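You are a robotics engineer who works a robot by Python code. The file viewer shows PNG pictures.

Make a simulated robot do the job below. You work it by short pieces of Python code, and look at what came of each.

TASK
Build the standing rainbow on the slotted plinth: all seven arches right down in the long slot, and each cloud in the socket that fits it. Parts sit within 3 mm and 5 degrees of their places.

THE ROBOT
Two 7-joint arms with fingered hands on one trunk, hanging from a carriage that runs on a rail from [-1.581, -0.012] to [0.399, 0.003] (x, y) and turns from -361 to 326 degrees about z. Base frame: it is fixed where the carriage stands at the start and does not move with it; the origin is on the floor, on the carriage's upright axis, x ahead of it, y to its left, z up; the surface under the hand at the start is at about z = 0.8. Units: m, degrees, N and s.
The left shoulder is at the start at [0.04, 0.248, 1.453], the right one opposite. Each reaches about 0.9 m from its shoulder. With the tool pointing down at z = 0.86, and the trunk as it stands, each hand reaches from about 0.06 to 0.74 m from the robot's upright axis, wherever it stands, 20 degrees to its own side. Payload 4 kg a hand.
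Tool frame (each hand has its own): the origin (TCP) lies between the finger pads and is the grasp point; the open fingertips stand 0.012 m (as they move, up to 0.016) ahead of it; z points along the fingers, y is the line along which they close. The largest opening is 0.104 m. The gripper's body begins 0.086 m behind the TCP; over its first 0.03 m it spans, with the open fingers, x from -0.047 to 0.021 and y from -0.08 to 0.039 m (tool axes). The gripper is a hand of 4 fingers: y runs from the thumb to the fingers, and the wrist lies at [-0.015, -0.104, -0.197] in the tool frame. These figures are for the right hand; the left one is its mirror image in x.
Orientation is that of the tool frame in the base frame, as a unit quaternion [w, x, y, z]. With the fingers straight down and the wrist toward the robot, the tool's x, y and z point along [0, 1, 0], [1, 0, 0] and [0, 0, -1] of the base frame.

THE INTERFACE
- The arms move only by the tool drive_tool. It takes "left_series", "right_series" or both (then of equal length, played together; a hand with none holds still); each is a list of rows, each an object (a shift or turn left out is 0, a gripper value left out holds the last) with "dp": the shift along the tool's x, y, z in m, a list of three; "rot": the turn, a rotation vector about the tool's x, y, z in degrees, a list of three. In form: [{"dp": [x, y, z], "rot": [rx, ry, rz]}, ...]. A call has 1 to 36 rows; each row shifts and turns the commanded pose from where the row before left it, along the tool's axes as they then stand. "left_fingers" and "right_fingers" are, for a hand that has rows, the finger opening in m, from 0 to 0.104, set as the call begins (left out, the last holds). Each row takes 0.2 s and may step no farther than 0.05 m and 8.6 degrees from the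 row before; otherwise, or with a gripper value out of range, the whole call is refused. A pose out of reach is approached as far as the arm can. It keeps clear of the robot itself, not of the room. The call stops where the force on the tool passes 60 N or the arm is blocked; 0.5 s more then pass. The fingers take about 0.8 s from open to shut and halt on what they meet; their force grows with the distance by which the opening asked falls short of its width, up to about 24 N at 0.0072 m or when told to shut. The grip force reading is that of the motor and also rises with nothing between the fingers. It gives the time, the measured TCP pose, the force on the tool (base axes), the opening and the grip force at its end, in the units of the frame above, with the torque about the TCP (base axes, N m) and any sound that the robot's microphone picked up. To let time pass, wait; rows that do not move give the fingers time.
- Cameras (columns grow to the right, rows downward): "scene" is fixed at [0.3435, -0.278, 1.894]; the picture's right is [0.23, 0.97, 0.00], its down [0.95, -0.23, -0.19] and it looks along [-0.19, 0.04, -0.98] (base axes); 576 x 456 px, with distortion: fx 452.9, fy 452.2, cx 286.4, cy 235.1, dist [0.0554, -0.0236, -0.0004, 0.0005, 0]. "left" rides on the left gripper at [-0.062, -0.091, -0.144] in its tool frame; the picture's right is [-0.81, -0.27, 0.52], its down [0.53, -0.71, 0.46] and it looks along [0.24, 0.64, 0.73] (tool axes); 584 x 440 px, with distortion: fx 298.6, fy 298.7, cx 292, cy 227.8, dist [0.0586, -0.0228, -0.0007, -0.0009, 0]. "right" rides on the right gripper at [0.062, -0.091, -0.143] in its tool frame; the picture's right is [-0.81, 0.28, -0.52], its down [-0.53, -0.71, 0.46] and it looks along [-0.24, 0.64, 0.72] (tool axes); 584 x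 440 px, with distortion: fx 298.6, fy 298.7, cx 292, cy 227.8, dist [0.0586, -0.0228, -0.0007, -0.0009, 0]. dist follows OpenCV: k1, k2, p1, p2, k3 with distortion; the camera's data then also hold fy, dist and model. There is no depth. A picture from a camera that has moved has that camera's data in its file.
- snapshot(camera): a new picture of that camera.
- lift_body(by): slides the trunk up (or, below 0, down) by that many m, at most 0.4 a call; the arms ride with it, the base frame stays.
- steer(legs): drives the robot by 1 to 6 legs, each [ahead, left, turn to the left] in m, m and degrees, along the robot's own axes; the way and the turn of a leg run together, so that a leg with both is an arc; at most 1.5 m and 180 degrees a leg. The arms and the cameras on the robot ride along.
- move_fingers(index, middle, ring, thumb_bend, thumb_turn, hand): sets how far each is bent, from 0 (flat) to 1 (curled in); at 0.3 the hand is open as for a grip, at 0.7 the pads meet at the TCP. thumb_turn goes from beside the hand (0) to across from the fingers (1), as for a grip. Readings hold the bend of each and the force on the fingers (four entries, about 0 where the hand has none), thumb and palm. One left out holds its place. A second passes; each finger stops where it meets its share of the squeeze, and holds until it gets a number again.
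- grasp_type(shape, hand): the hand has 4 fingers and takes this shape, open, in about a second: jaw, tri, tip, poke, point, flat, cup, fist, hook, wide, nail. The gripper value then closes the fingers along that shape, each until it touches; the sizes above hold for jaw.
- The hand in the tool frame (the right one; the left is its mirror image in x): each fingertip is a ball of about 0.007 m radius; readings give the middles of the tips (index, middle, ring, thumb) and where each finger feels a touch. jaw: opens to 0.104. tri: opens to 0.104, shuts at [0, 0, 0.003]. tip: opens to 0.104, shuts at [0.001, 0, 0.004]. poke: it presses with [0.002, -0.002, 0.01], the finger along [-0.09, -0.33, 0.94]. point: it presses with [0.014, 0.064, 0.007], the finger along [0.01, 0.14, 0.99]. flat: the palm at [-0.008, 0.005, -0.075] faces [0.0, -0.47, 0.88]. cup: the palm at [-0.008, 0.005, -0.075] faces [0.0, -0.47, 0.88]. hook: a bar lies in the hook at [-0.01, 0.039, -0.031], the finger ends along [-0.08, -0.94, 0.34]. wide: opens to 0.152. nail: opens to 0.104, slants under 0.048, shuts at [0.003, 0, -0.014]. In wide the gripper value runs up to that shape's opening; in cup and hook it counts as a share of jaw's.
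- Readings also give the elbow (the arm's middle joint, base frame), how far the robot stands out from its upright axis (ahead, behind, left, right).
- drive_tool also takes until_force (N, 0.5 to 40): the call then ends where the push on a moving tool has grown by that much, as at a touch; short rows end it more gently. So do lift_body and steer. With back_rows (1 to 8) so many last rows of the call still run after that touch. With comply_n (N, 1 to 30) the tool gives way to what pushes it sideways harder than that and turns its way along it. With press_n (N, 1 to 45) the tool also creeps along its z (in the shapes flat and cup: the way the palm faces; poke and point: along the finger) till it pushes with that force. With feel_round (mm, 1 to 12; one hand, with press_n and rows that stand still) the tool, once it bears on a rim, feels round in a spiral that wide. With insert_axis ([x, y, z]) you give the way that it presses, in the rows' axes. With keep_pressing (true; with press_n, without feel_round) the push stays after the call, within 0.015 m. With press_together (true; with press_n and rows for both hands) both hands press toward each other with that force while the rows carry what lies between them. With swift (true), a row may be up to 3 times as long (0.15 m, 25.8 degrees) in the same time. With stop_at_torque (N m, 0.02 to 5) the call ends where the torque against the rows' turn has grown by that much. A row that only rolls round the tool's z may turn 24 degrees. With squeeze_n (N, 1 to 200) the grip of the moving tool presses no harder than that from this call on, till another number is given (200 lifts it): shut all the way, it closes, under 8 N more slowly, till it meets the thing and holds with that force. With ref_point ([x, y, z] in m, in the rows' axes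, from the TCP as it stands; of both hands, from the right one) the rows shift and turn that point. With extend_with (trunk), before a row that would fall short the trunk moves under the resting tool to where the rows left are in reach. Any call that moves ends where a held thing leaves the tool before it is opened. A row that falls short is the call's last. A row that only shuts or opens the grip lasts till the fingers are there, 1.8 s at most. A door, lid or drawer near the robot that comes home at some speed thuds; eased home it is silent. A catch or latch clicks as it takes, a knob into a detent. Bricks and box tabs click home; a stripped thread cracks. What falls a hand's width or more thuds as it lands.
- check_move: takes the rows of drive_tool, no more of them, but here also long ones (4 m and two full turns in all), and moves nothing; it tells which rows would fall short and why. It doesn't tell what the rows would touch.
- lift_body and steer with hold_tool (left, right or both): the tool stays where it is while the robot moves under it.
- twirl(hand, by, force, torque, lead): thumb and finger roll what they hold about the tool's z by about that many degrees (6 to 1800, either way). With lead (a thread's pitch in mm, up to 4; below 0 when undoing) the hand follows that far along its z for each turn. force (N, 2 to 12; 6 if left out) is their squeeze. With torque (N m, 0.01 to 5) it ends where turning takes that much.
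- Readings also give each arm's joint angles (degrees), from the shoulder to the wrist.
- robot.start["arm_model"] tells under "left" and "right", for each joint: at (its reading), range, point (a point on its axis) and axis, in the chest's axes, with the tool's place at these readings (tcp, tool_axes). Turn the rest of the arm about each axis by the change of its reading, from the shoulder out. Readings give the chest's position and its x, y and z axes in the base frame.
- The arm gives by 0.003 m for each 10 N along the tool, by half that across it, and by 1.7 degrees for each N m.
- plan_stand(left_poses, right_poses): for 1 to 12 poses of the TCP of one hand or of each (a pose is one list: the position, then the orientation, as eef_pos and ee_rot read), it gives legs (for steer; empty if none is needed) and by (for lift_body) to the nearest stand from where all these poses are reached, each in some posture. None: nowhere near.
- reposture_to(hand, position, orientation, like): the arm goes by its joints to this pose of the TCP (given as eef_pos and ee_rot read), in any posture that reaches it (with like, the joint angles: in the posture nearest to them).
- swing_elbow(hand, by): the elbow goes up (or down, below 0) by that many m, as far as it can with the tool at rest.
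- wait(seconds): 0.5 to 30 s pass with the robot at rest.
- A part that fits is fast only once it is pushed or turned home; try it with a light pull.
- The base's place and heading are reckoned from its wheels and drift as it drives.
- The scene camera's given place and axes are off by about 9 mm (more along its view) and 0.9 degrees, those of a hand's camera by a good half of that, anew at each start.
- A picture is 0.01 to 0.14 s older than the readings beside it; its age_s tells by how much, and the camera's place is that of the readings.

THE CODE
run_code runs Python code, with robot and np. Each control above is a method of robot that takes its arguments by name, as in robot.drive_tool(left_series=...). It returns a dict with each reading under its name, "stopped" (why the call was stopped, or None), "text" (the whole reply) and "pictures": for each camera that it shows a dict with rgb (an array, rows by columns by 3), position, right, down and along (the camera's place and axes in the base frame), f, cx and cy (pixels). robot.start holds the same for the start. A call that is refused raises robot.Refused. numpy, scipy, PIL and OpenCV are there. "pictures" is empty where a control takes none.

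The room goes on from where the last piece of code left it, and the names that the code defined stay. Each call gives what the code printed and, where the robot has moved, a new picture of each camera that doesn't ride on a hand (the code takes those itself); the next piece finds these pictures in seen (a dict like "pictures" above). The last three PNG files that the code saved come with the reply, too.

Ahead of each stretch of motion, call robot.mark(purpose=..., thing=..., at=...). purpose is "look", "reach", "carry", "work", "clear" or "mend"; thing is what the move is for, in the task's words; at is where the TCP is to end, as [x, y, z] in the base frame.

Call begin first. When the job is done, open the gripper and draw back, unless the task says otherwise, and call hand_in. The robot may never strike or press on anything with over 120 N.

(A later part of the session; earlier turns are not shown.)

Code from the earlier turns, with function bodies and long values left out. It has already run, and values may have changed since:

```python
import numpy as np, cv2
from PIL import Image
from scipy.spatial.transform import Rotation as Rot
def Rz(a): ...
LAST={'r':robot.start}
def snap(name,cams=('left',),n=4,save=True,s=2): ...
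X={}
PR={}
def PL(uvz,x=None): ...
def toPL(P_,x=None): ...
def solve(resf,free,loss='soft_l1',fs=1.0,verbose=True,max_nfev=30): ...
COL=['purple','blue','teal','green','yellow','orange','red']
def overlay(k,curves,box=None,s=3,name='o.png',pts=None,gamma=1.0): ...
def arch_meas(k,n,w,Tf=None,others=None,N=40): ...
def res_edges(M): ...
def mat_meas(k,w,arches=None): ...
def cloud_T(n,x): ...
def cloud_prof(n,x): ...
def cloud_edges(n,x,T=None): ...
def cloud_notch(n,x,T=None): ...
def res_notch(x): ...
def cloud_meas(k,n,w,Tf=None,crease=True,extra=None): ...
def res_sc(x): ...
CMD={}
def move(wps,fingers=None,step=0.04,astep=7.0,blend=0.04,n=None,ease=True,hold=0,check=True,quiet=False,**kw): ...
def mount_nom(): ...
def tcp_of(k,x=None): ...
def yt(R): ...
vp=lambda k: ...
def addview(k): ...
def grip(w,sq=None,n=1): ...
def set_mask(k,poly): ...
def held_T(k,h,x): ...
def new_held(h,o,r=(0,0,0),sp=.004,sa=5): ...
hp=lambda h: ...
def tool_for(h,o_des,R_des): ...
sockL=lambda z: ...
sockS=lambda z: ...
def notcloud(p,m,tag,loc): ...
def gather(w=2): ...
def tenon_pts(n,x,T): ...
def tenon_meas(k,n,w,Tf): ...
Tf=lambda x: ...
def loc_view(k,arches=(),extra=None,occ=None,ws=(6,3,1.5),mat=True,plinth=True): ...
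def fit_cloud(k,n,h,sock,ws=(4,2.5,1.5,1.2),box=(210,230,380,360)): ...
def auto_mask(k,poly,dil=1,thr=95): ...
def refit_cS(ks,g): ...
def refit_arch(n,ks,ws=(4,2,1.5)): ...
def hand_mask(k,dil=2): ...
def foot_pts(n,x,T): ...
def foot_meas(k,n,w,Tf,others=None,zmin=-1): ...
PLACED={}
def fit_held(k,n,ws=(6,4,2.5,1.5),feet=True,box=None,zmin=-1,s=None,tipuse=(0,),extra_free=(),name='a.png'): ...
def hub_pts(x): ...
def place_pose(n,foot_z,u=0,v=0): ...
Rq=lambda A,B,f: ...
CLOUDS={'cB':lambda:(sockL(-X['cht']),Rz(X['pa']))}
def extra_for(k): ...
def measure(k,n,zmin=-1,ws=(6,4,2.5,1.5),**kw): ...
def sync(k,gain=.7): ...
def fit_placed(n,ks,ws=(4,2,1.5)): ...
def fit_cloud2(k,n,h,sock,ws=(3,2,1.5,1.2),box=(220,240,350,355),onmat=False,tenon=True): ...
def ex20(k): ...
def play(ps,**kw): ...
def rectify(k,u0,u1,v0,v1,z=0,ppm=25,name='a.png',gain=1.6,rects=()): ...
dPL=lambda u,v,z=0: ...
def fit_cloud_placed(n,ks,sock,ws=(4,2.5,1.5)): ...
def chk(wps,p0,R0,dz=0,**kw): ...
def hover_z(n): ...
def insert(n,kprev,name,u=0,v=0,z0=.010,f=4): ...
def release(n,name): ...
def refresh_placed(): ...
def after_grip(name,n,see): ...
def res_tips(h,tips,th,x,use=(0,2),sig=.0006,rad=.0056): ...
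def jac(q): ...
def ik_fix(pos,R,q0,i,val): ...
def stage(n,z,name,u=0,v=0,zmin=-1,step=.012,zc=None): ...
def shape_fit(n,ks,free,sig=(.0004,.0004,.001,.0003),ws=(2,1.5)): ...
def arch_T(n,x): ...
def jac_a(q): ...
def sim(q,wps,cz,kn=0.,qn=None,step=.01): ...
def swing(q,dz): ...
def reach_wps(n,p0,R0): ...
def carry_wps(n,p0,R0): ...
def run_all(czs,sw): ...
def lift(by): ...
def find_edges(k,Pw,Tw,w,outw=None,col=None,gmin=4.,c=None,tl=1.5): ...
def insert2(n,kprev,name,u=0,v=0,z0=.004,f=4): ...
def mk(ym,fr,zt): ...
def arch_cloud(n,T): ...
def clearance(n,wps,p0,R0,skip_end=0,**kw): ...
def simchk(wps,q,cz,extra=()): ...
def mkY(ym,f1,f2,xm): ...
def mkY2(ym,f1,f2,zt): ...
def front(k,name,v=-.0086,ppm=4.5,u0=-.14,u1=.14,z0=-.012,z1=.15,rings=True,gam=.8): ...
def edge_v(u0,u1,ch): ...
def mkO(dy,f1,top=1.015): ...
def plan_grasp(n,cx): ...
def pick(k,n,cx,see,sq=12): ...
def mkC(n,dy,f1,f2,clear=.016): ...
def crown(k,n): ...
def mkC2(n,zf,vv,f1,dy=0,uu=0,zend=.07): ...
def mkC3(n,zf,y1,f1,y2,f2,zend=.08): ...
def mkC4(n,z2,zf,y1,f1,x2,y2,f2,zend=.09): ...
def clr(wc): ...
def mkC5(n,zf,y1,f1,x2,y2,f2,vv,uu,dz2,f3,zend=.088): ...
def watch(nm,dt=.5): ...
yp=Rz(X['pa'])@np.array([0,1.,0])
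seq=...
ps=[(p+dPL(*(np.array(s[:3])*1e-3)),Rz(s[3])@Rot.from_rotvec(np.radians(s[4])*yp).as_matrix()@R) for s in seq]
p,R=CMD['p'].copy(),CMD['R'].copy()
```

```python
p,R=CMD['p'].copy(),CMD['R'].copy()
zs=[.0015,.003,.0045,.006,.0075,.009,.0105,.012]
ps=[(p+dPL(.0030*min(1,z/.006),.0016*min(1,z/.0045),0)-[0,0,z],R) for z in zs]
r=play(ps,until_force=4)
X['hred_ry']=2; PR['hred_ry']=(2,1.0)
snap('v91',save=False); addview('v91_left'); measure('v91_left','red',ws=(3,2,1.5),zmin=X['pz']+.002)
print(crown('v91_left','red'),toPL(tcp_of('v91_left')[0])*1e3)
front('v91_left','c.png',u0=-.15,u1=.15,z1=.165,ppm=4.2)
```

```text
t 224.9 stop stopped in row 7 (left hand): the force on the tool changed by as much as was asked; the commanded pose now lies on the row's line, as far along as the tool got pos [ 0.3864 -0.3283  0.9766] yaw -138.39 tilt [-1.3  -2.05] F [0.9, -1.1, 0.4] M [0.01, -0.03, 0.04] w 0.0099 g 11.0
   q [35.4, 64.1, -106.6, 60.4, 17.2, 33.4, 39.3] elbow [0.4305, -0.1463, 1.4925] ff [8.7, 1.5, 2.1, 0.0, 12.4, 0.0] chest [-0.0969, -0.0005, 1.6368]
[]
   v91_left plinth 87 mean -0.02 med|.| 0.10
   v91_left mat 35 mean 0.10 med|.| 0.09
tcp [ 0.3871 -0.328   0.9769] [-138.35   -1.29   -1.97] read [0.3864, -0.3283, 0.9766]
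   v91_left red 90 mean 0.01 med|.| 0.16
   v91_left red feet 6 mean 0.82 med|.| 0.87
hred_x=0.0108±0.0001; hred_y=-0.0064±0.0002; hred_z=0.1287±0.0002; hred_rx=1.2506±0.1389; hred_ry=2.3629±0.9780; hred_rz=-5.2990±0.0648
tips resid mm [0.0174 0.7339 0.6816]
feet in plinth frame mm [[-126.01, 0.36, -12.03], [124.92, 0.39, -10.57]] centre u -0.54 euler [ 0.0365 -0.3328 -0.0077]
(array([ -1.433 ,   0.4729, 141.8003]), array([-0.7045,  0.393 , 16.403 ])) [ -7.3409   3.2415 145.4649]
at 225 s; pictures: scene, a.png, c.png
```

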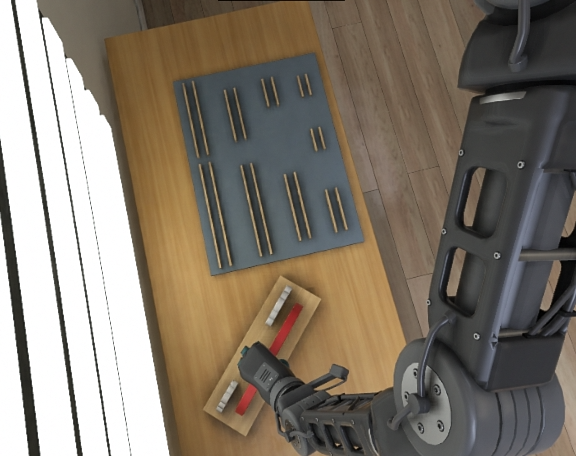

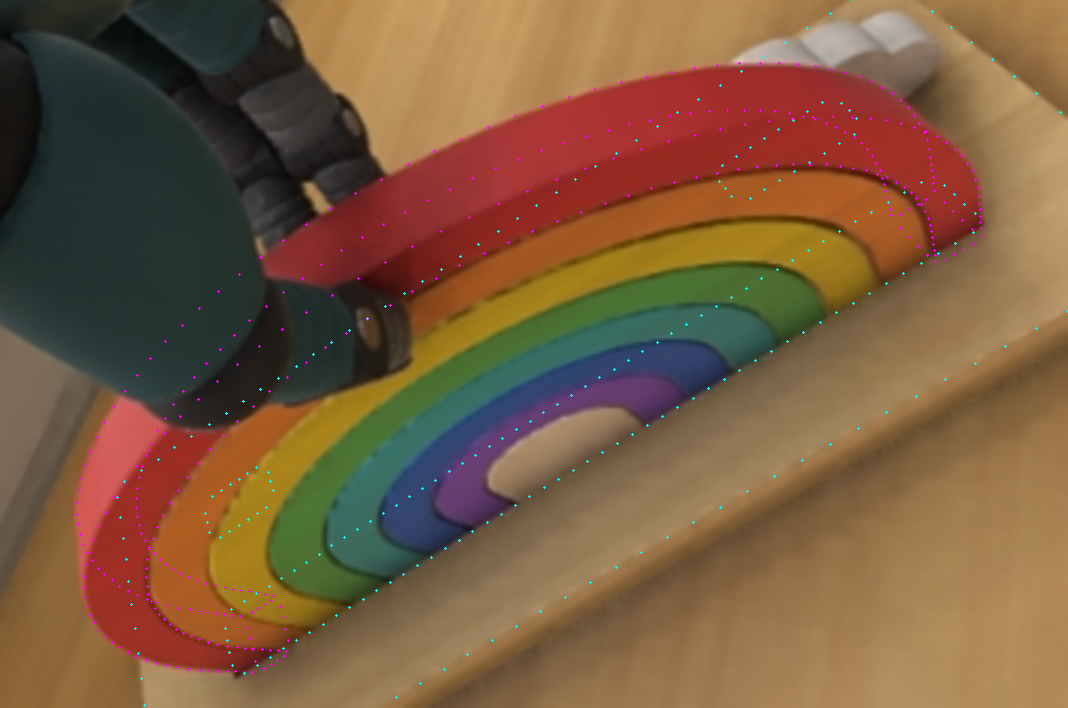

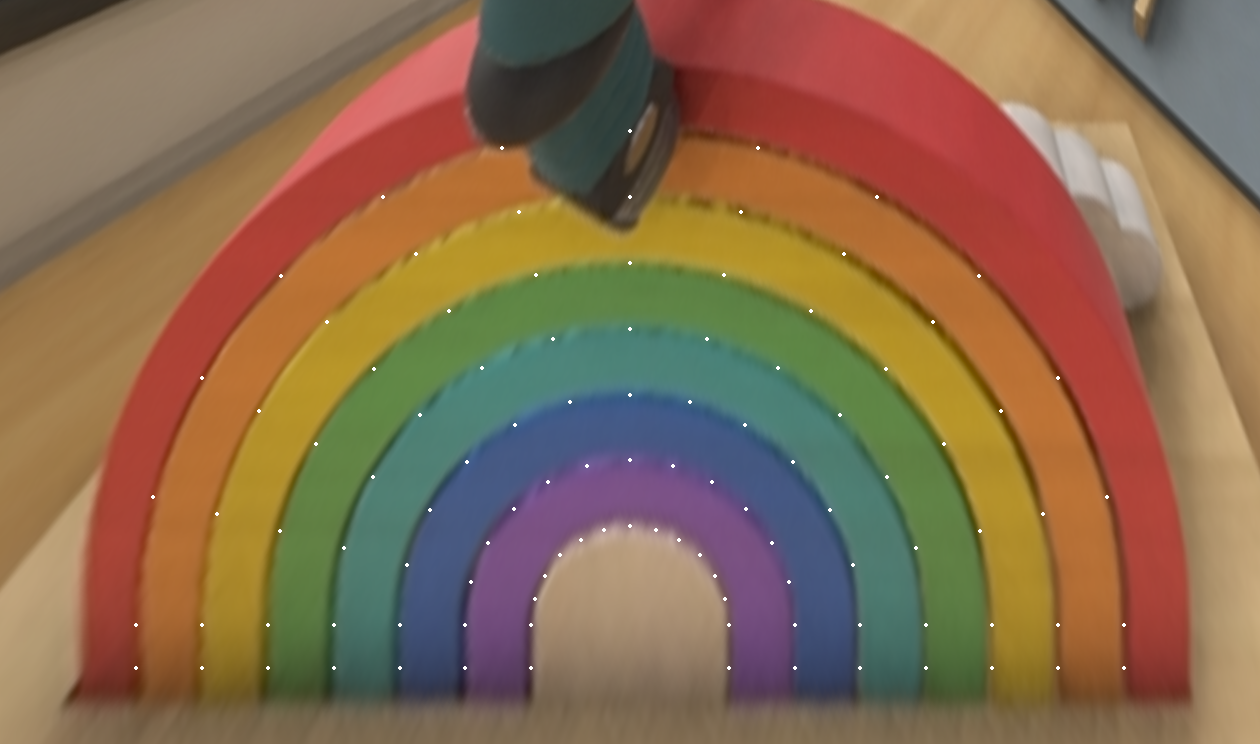

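```python
release('red','v92')
front('v92_left','c.png',u0=-.15,u1=.15,z1=.165,ppm=4.2)
```

```text
t 226.5 stop None pos [ 0.3868 -0.3277  0.9752] yaw -138.39 tilt [-1.3  -2.05] F [0.4, -0.9, 0.5] M [0.0, 0.01, -0.03] w 0.0502 g 0.1
   q [35.3, 64.0, -106.5, 60.3, 17.2, 33.5, 39.2] elbow [0.4305, -0.1463, 1.4925] ff [0.0, 0.0, 0.0, 0.0, 0.0, 0.1] chest [-0.097, -0.0004, 1.6369]
   tips [[-0.0077, 0.0318, 0.0038], [0.0114, 0.0328, 0.0039], [0.0276, 0.0332, 0.0009], [0.0002, -0.0329, 0.0035]] []
   v92_left plinth 85 mean 0.00 med|.| 0.08
   v92_left mat 35 mean 0.10 med|.| 0.11
tcp [ 0.3865 -0.3276  0.9766] [-138.4    -1.34   -2.  ] read [0.3868, -0.3277, 0.9752]
   v92_left red 92 mean 0.12 med|.| 0.20
qred_u=-0.0008±0.0001; qred_v=-0.0000±0.0002; qred_z=0.0164±0.0002; qred_rx=0.0783±0.1312; qred_ry=0.0203±1.9999; qred_rz=-0.0936±0.0605
sync mm [0.0819 0.7402 0.0109]
at 227 s; pictures: scene, c.png
```

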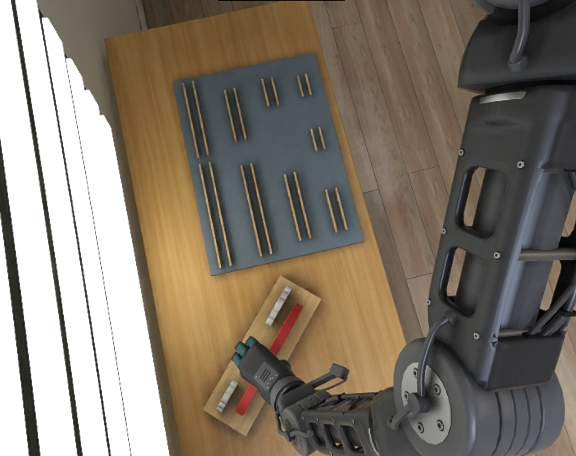

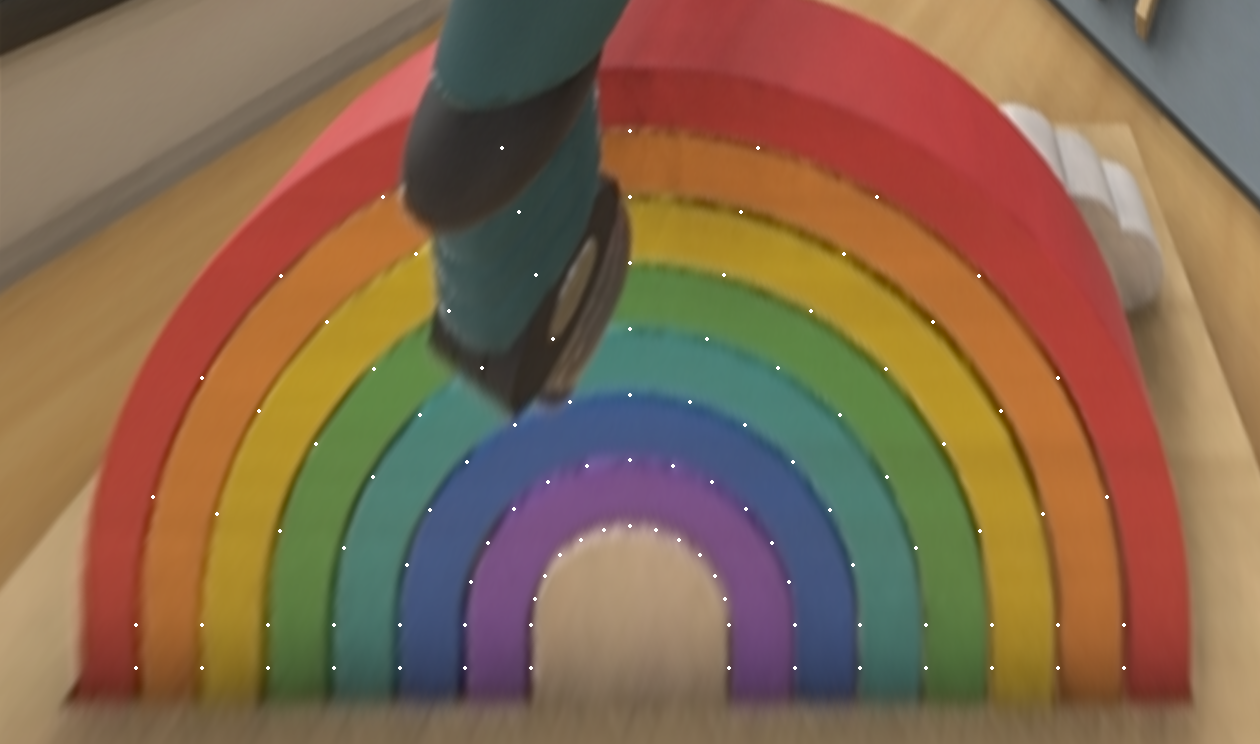

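```python
p0,R0=CMD['p'].copy(),CMD['R'].copy()
end=np.array([.40,-.235,1.08])
w=[(p0+[0,0,.06],R0),(end,R0)]
simchk(w,LAST['r']['left_joint angles'],1.637)
robot.mark(purpose='clear',thing='red arch',at=end.tolist())
r=move(w,fingers=.09,step=.028,blend=.03,hold=1)
snap('v93'); addview('v93_left')
```

```text
0 [  39.   90. -110.   91.   15.   28.   33.] maxJ2 90 J1 37..43 maxJ4 91 J5 10..16 J7 33..44
   0.003 [  35.   90. -106.   91.   15.   28.   33.] maxJ2 90 J1 35..42 maxJ4 91 J5 10..16 J7 33..44
   0.01 [ 27.  90. -99.  91.  15.  28.  33.] maxJ2 90 J1 27..39 maxJ4 91 J5 8..15 J7 33..46
t 228.6 stop None pos [ 0.3994 -0.2349  1.0767] yaw -138.39 tilt [-1.3  -2.05] F [0.6, 0.1, -0.5] M [0.01, -0.02, 0.04] w 0.088 g 0.0
   q [36.4, 89.3, -107.7, 90.4, 16.2, 28.4, 32.3] elbow [0.4724, -0.0653, 1.6021] ff [0.0, 0.0, 0.0, 0.0, 0.0, 0.1] chest [-0.097, -0.0004, 1.6369]
   rows 9 err mm [-0.6  0.1 -3.3] ["left joints allow a turn about the tool's z of: [230.0, -20.0]"]
at 229 s; pictures: scene, v93_left.png
```

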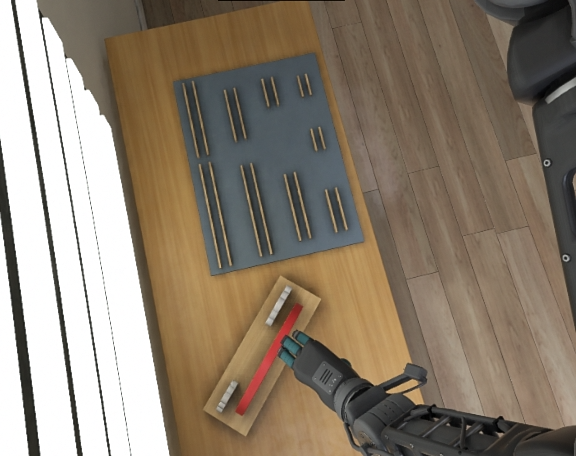

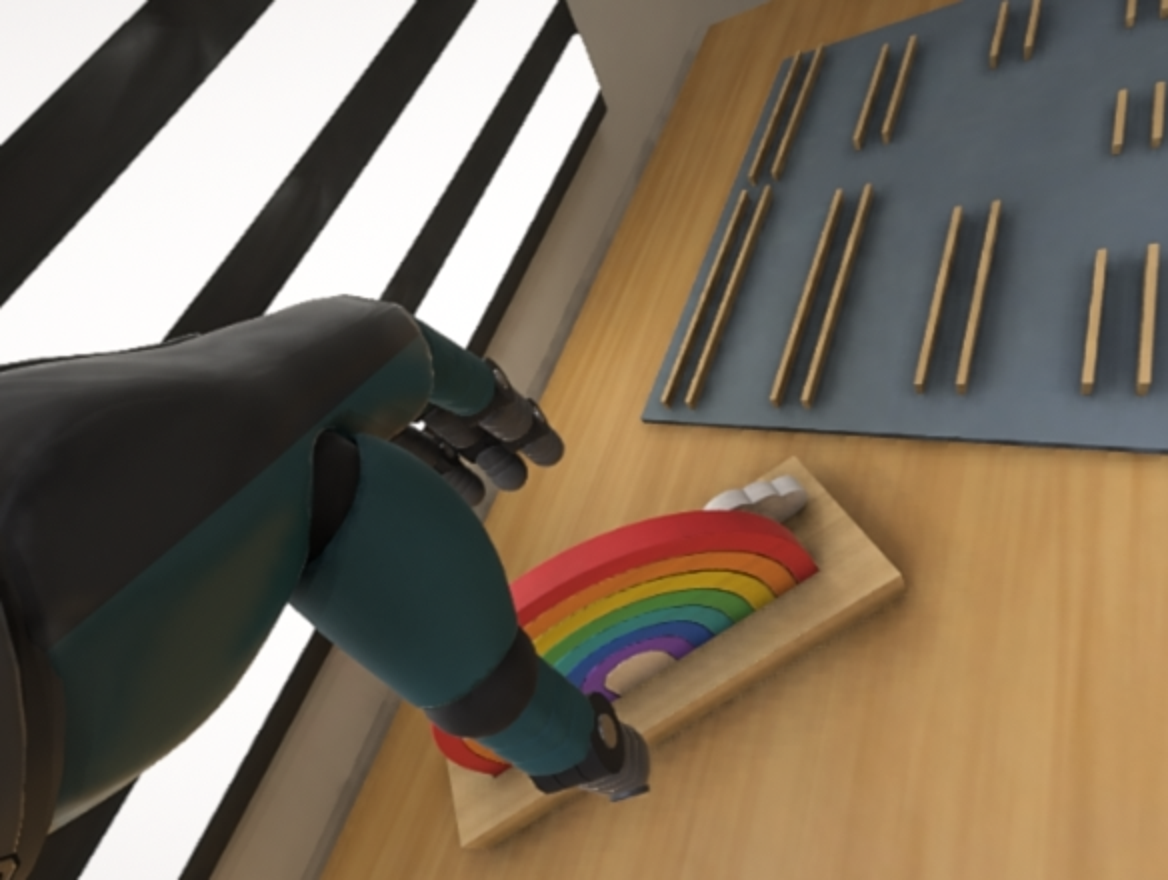

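```python
import io,contextlib
hand_mask('v93_left'); loc_view('v93_left',[],extra_for('v93_left'),occ=lambda:PLACED)
for n in COL:
    with contextlib.redirect_stdout(io.StringIO()) as f: fit_placed(n,['v92_left','v93_left'])
    q='q'+n; print(n,'u %.1f v %.1f z %.1f mm  rx %.2f rz %.2f'%(X[q+'_u']*1e3,X[q+'_v']*1e3,X[q+'_z']*1e3,X[q+'_rx'],X[q+'_rz']))
print('hub z',X['hubz'])
for c in ('cB','cS'): print(c,[(s,round(X['q'+c+s]*(1e3 if len(s)==2 else 1),2)) for s in('_u','_v','_z','_rx','_ry','_rz')],'tenon',X['cht'])
k='v70_left'
cv_=[cloud_edges(c,X,f())[0] for c,f in CLOUDS.items()]
overlay(k,cv_,(260,260,560,440),4,'a.png')
now=robot.snapshot(camera='scene')
im=now['pictures']['scene']['rgb'] if 'pictures' in now else now['rgb']
Image.fromarray(np.asarray(im).astype(np.uint8)).crop((190,265,340,445)).resize((900,1080),Image.BICUBIC).save('s.png')
```

```text
v93_left plinth 82 mean 0.01 med|.| 0.07
   v93_left mat 57 mean 0.04 med|.| 0.17
tcp [ 0.3995 -0.2349  1.0767] [-138.39   -1.35   -1.93] read [0.3994, -0.2349, 1.0767]
purple u 0.5 v -0.2 z 15.0 mm  rx 0.99 rz -0.43
blue u 2.8 v 2.8 z 12.5 mm  rx -1.97 rz 0.64
teal u 1.1 v 0.7 z 16.1 mm  rx -0.54 rz -0.08
green u 1.2 v 0.9 z 16.5 mm  rx -0.71 rz -0.11
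yellow u 0.8 v 0.2 z 16.5 mm  rx -0.21 rz -0.16
orange u -0.1 v 0.5 z 15.7 mm  rx -0.12 rz 0.23
red u -0.9 v 0.0 z 16.4 mm  rx 0.00 rz -0.11
hub z 0.015013623961471687
cB [('_u', np.float64(0.17)), ('_v', np.float64(0.73)), ('_z', np.float64(-12.72)), ('_rx', np.float64(-0.65)), ('_ry', np.float64(0.01)), ('_rz', np.float64(0.07))] tenon 0.013272915170791242
cS [('_u', np.float64(0.31)), ('_v', np.float64(0.64)), ('_z', np.float64(-12.95)), ('_rx', np.float64(0.3)), ('_ry', np.float64(-0.85)), ('_rz', np.float64(0.67))] tenon 0.013272915170791242
at 229 s; pictures: a.png, s.png
```

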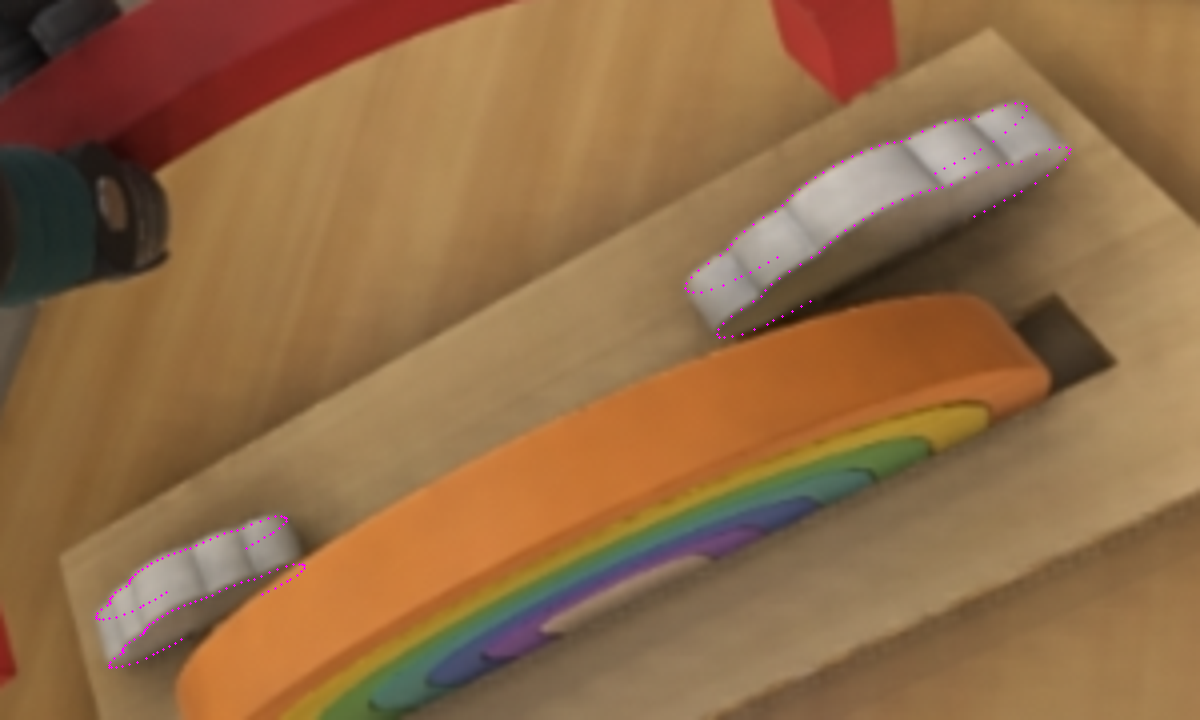

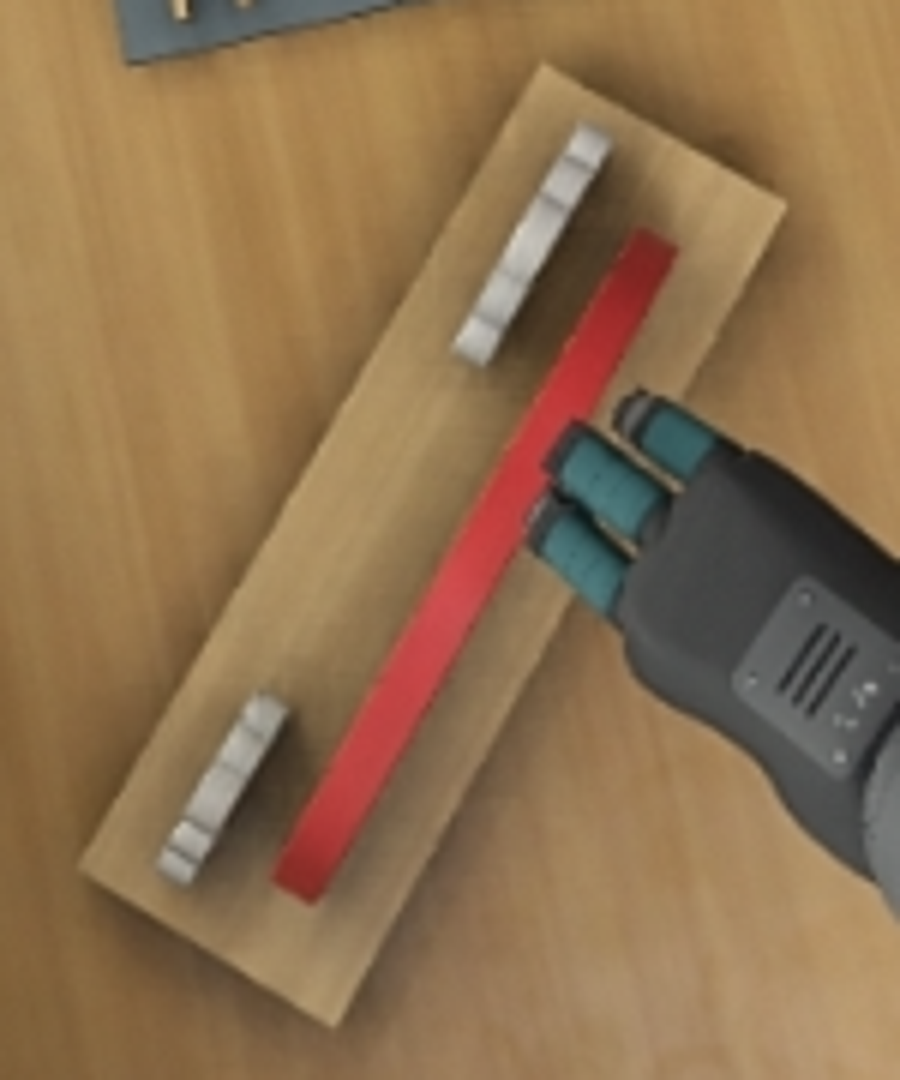

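```python
for n in COL:
    q='q'+n
    X[q+'_u']=0;X[q+'_v']=0;X[q+'_z']=.016;X[q+'_rx']=0;X[q+'_ry']=0;X[q+'_rz']=0
refresh_placed()
for n in COL:
    q='q'+n
    Tf=lambda x:(PL([x[q+'_u'],0,x[q+'_z']],x)[0],Rz(x['pa']))
    out=[]
    for k in ('v92_left','v93_left'):
        for w in (3,2,1.5):
            M=[arch_meas(k,n,w,Tf=Tf,others={m:T for m,T in PLACED.items() if m!=n},N=70)]
            solve(res_edges(M),[q+'_u',q+'_z'],loss='cauchy',fs=w/1.2)
        out.append('%s u %.1f z %.1f (n=%d)'%(k,X[q+'_u']*1e3,X[q+'_z']*1e3,len(M[0]['m'])))
    print(n,out)
front('v93_left','c.png',u0=-.15,u1=.15,z1=.165,ppm=4.2)
```

```text
purple ['v92_left u 0.4 z 15.6 (n=45)', 'v93_left u 1.1 z 15.6 (n=45)']
blue ['v92_left u 0.6 z 16.9 (n=54)', 'v93_left u 1.9 z 14.5 (n=34)']
teal ['v92_left u 0.9 z 16.4 (n=58)', 'v93_left u 0.5 z 16.5 (n=29)']
green ['v92_left u 0.6 z 15.9 (n=49)', 'v93_left u 0.2 z 14.1 (n=28)']
yellow ['v92_left u 0.8 z 16.2 (n=55)', 'v93_left u 0.7 z 16.5 (n=29)']
orange ['v92_left u -0.1 z 16.8 (n=57)', 'v93_left u 0.0 z 13.1 (n=38)']
red ['v92_left u -0.8 z 16.4 (n=91)', 'v93_left u -1.0 z 16.0 (n=80)']
at 229 s; pictures: c.png
```

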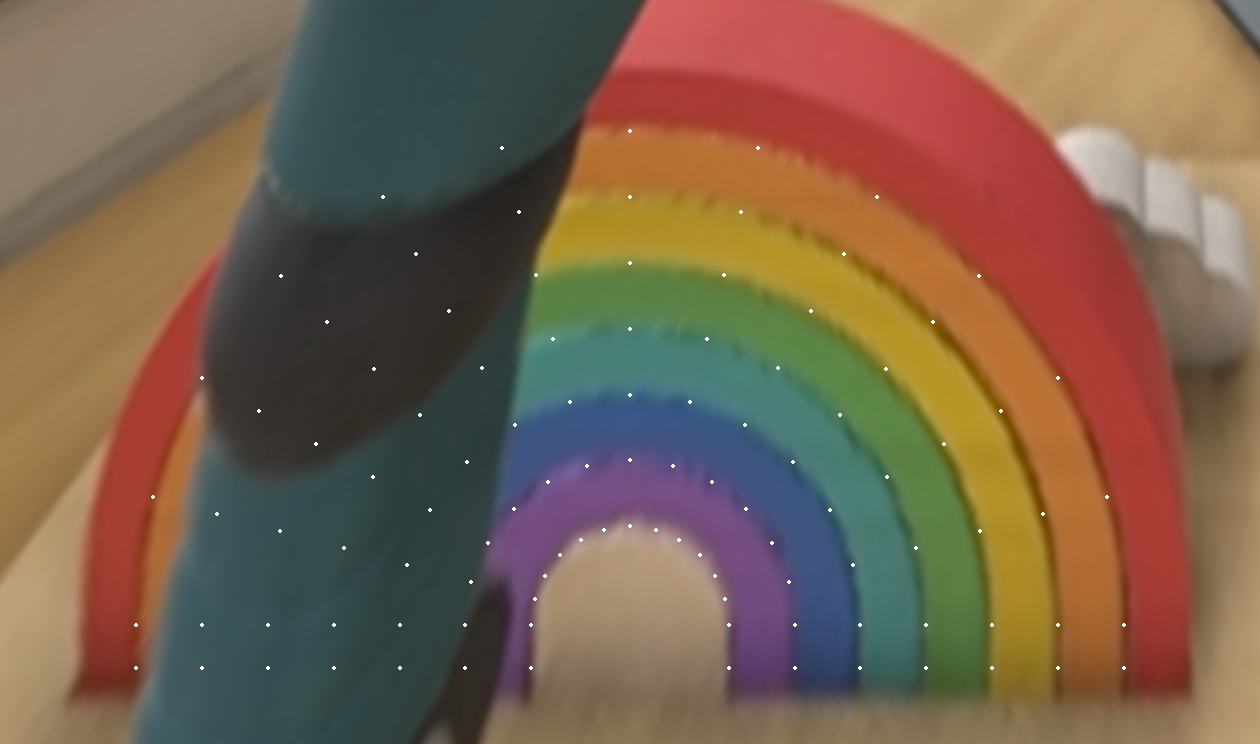

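Request:
hand_in()

```text
Handed in.
```

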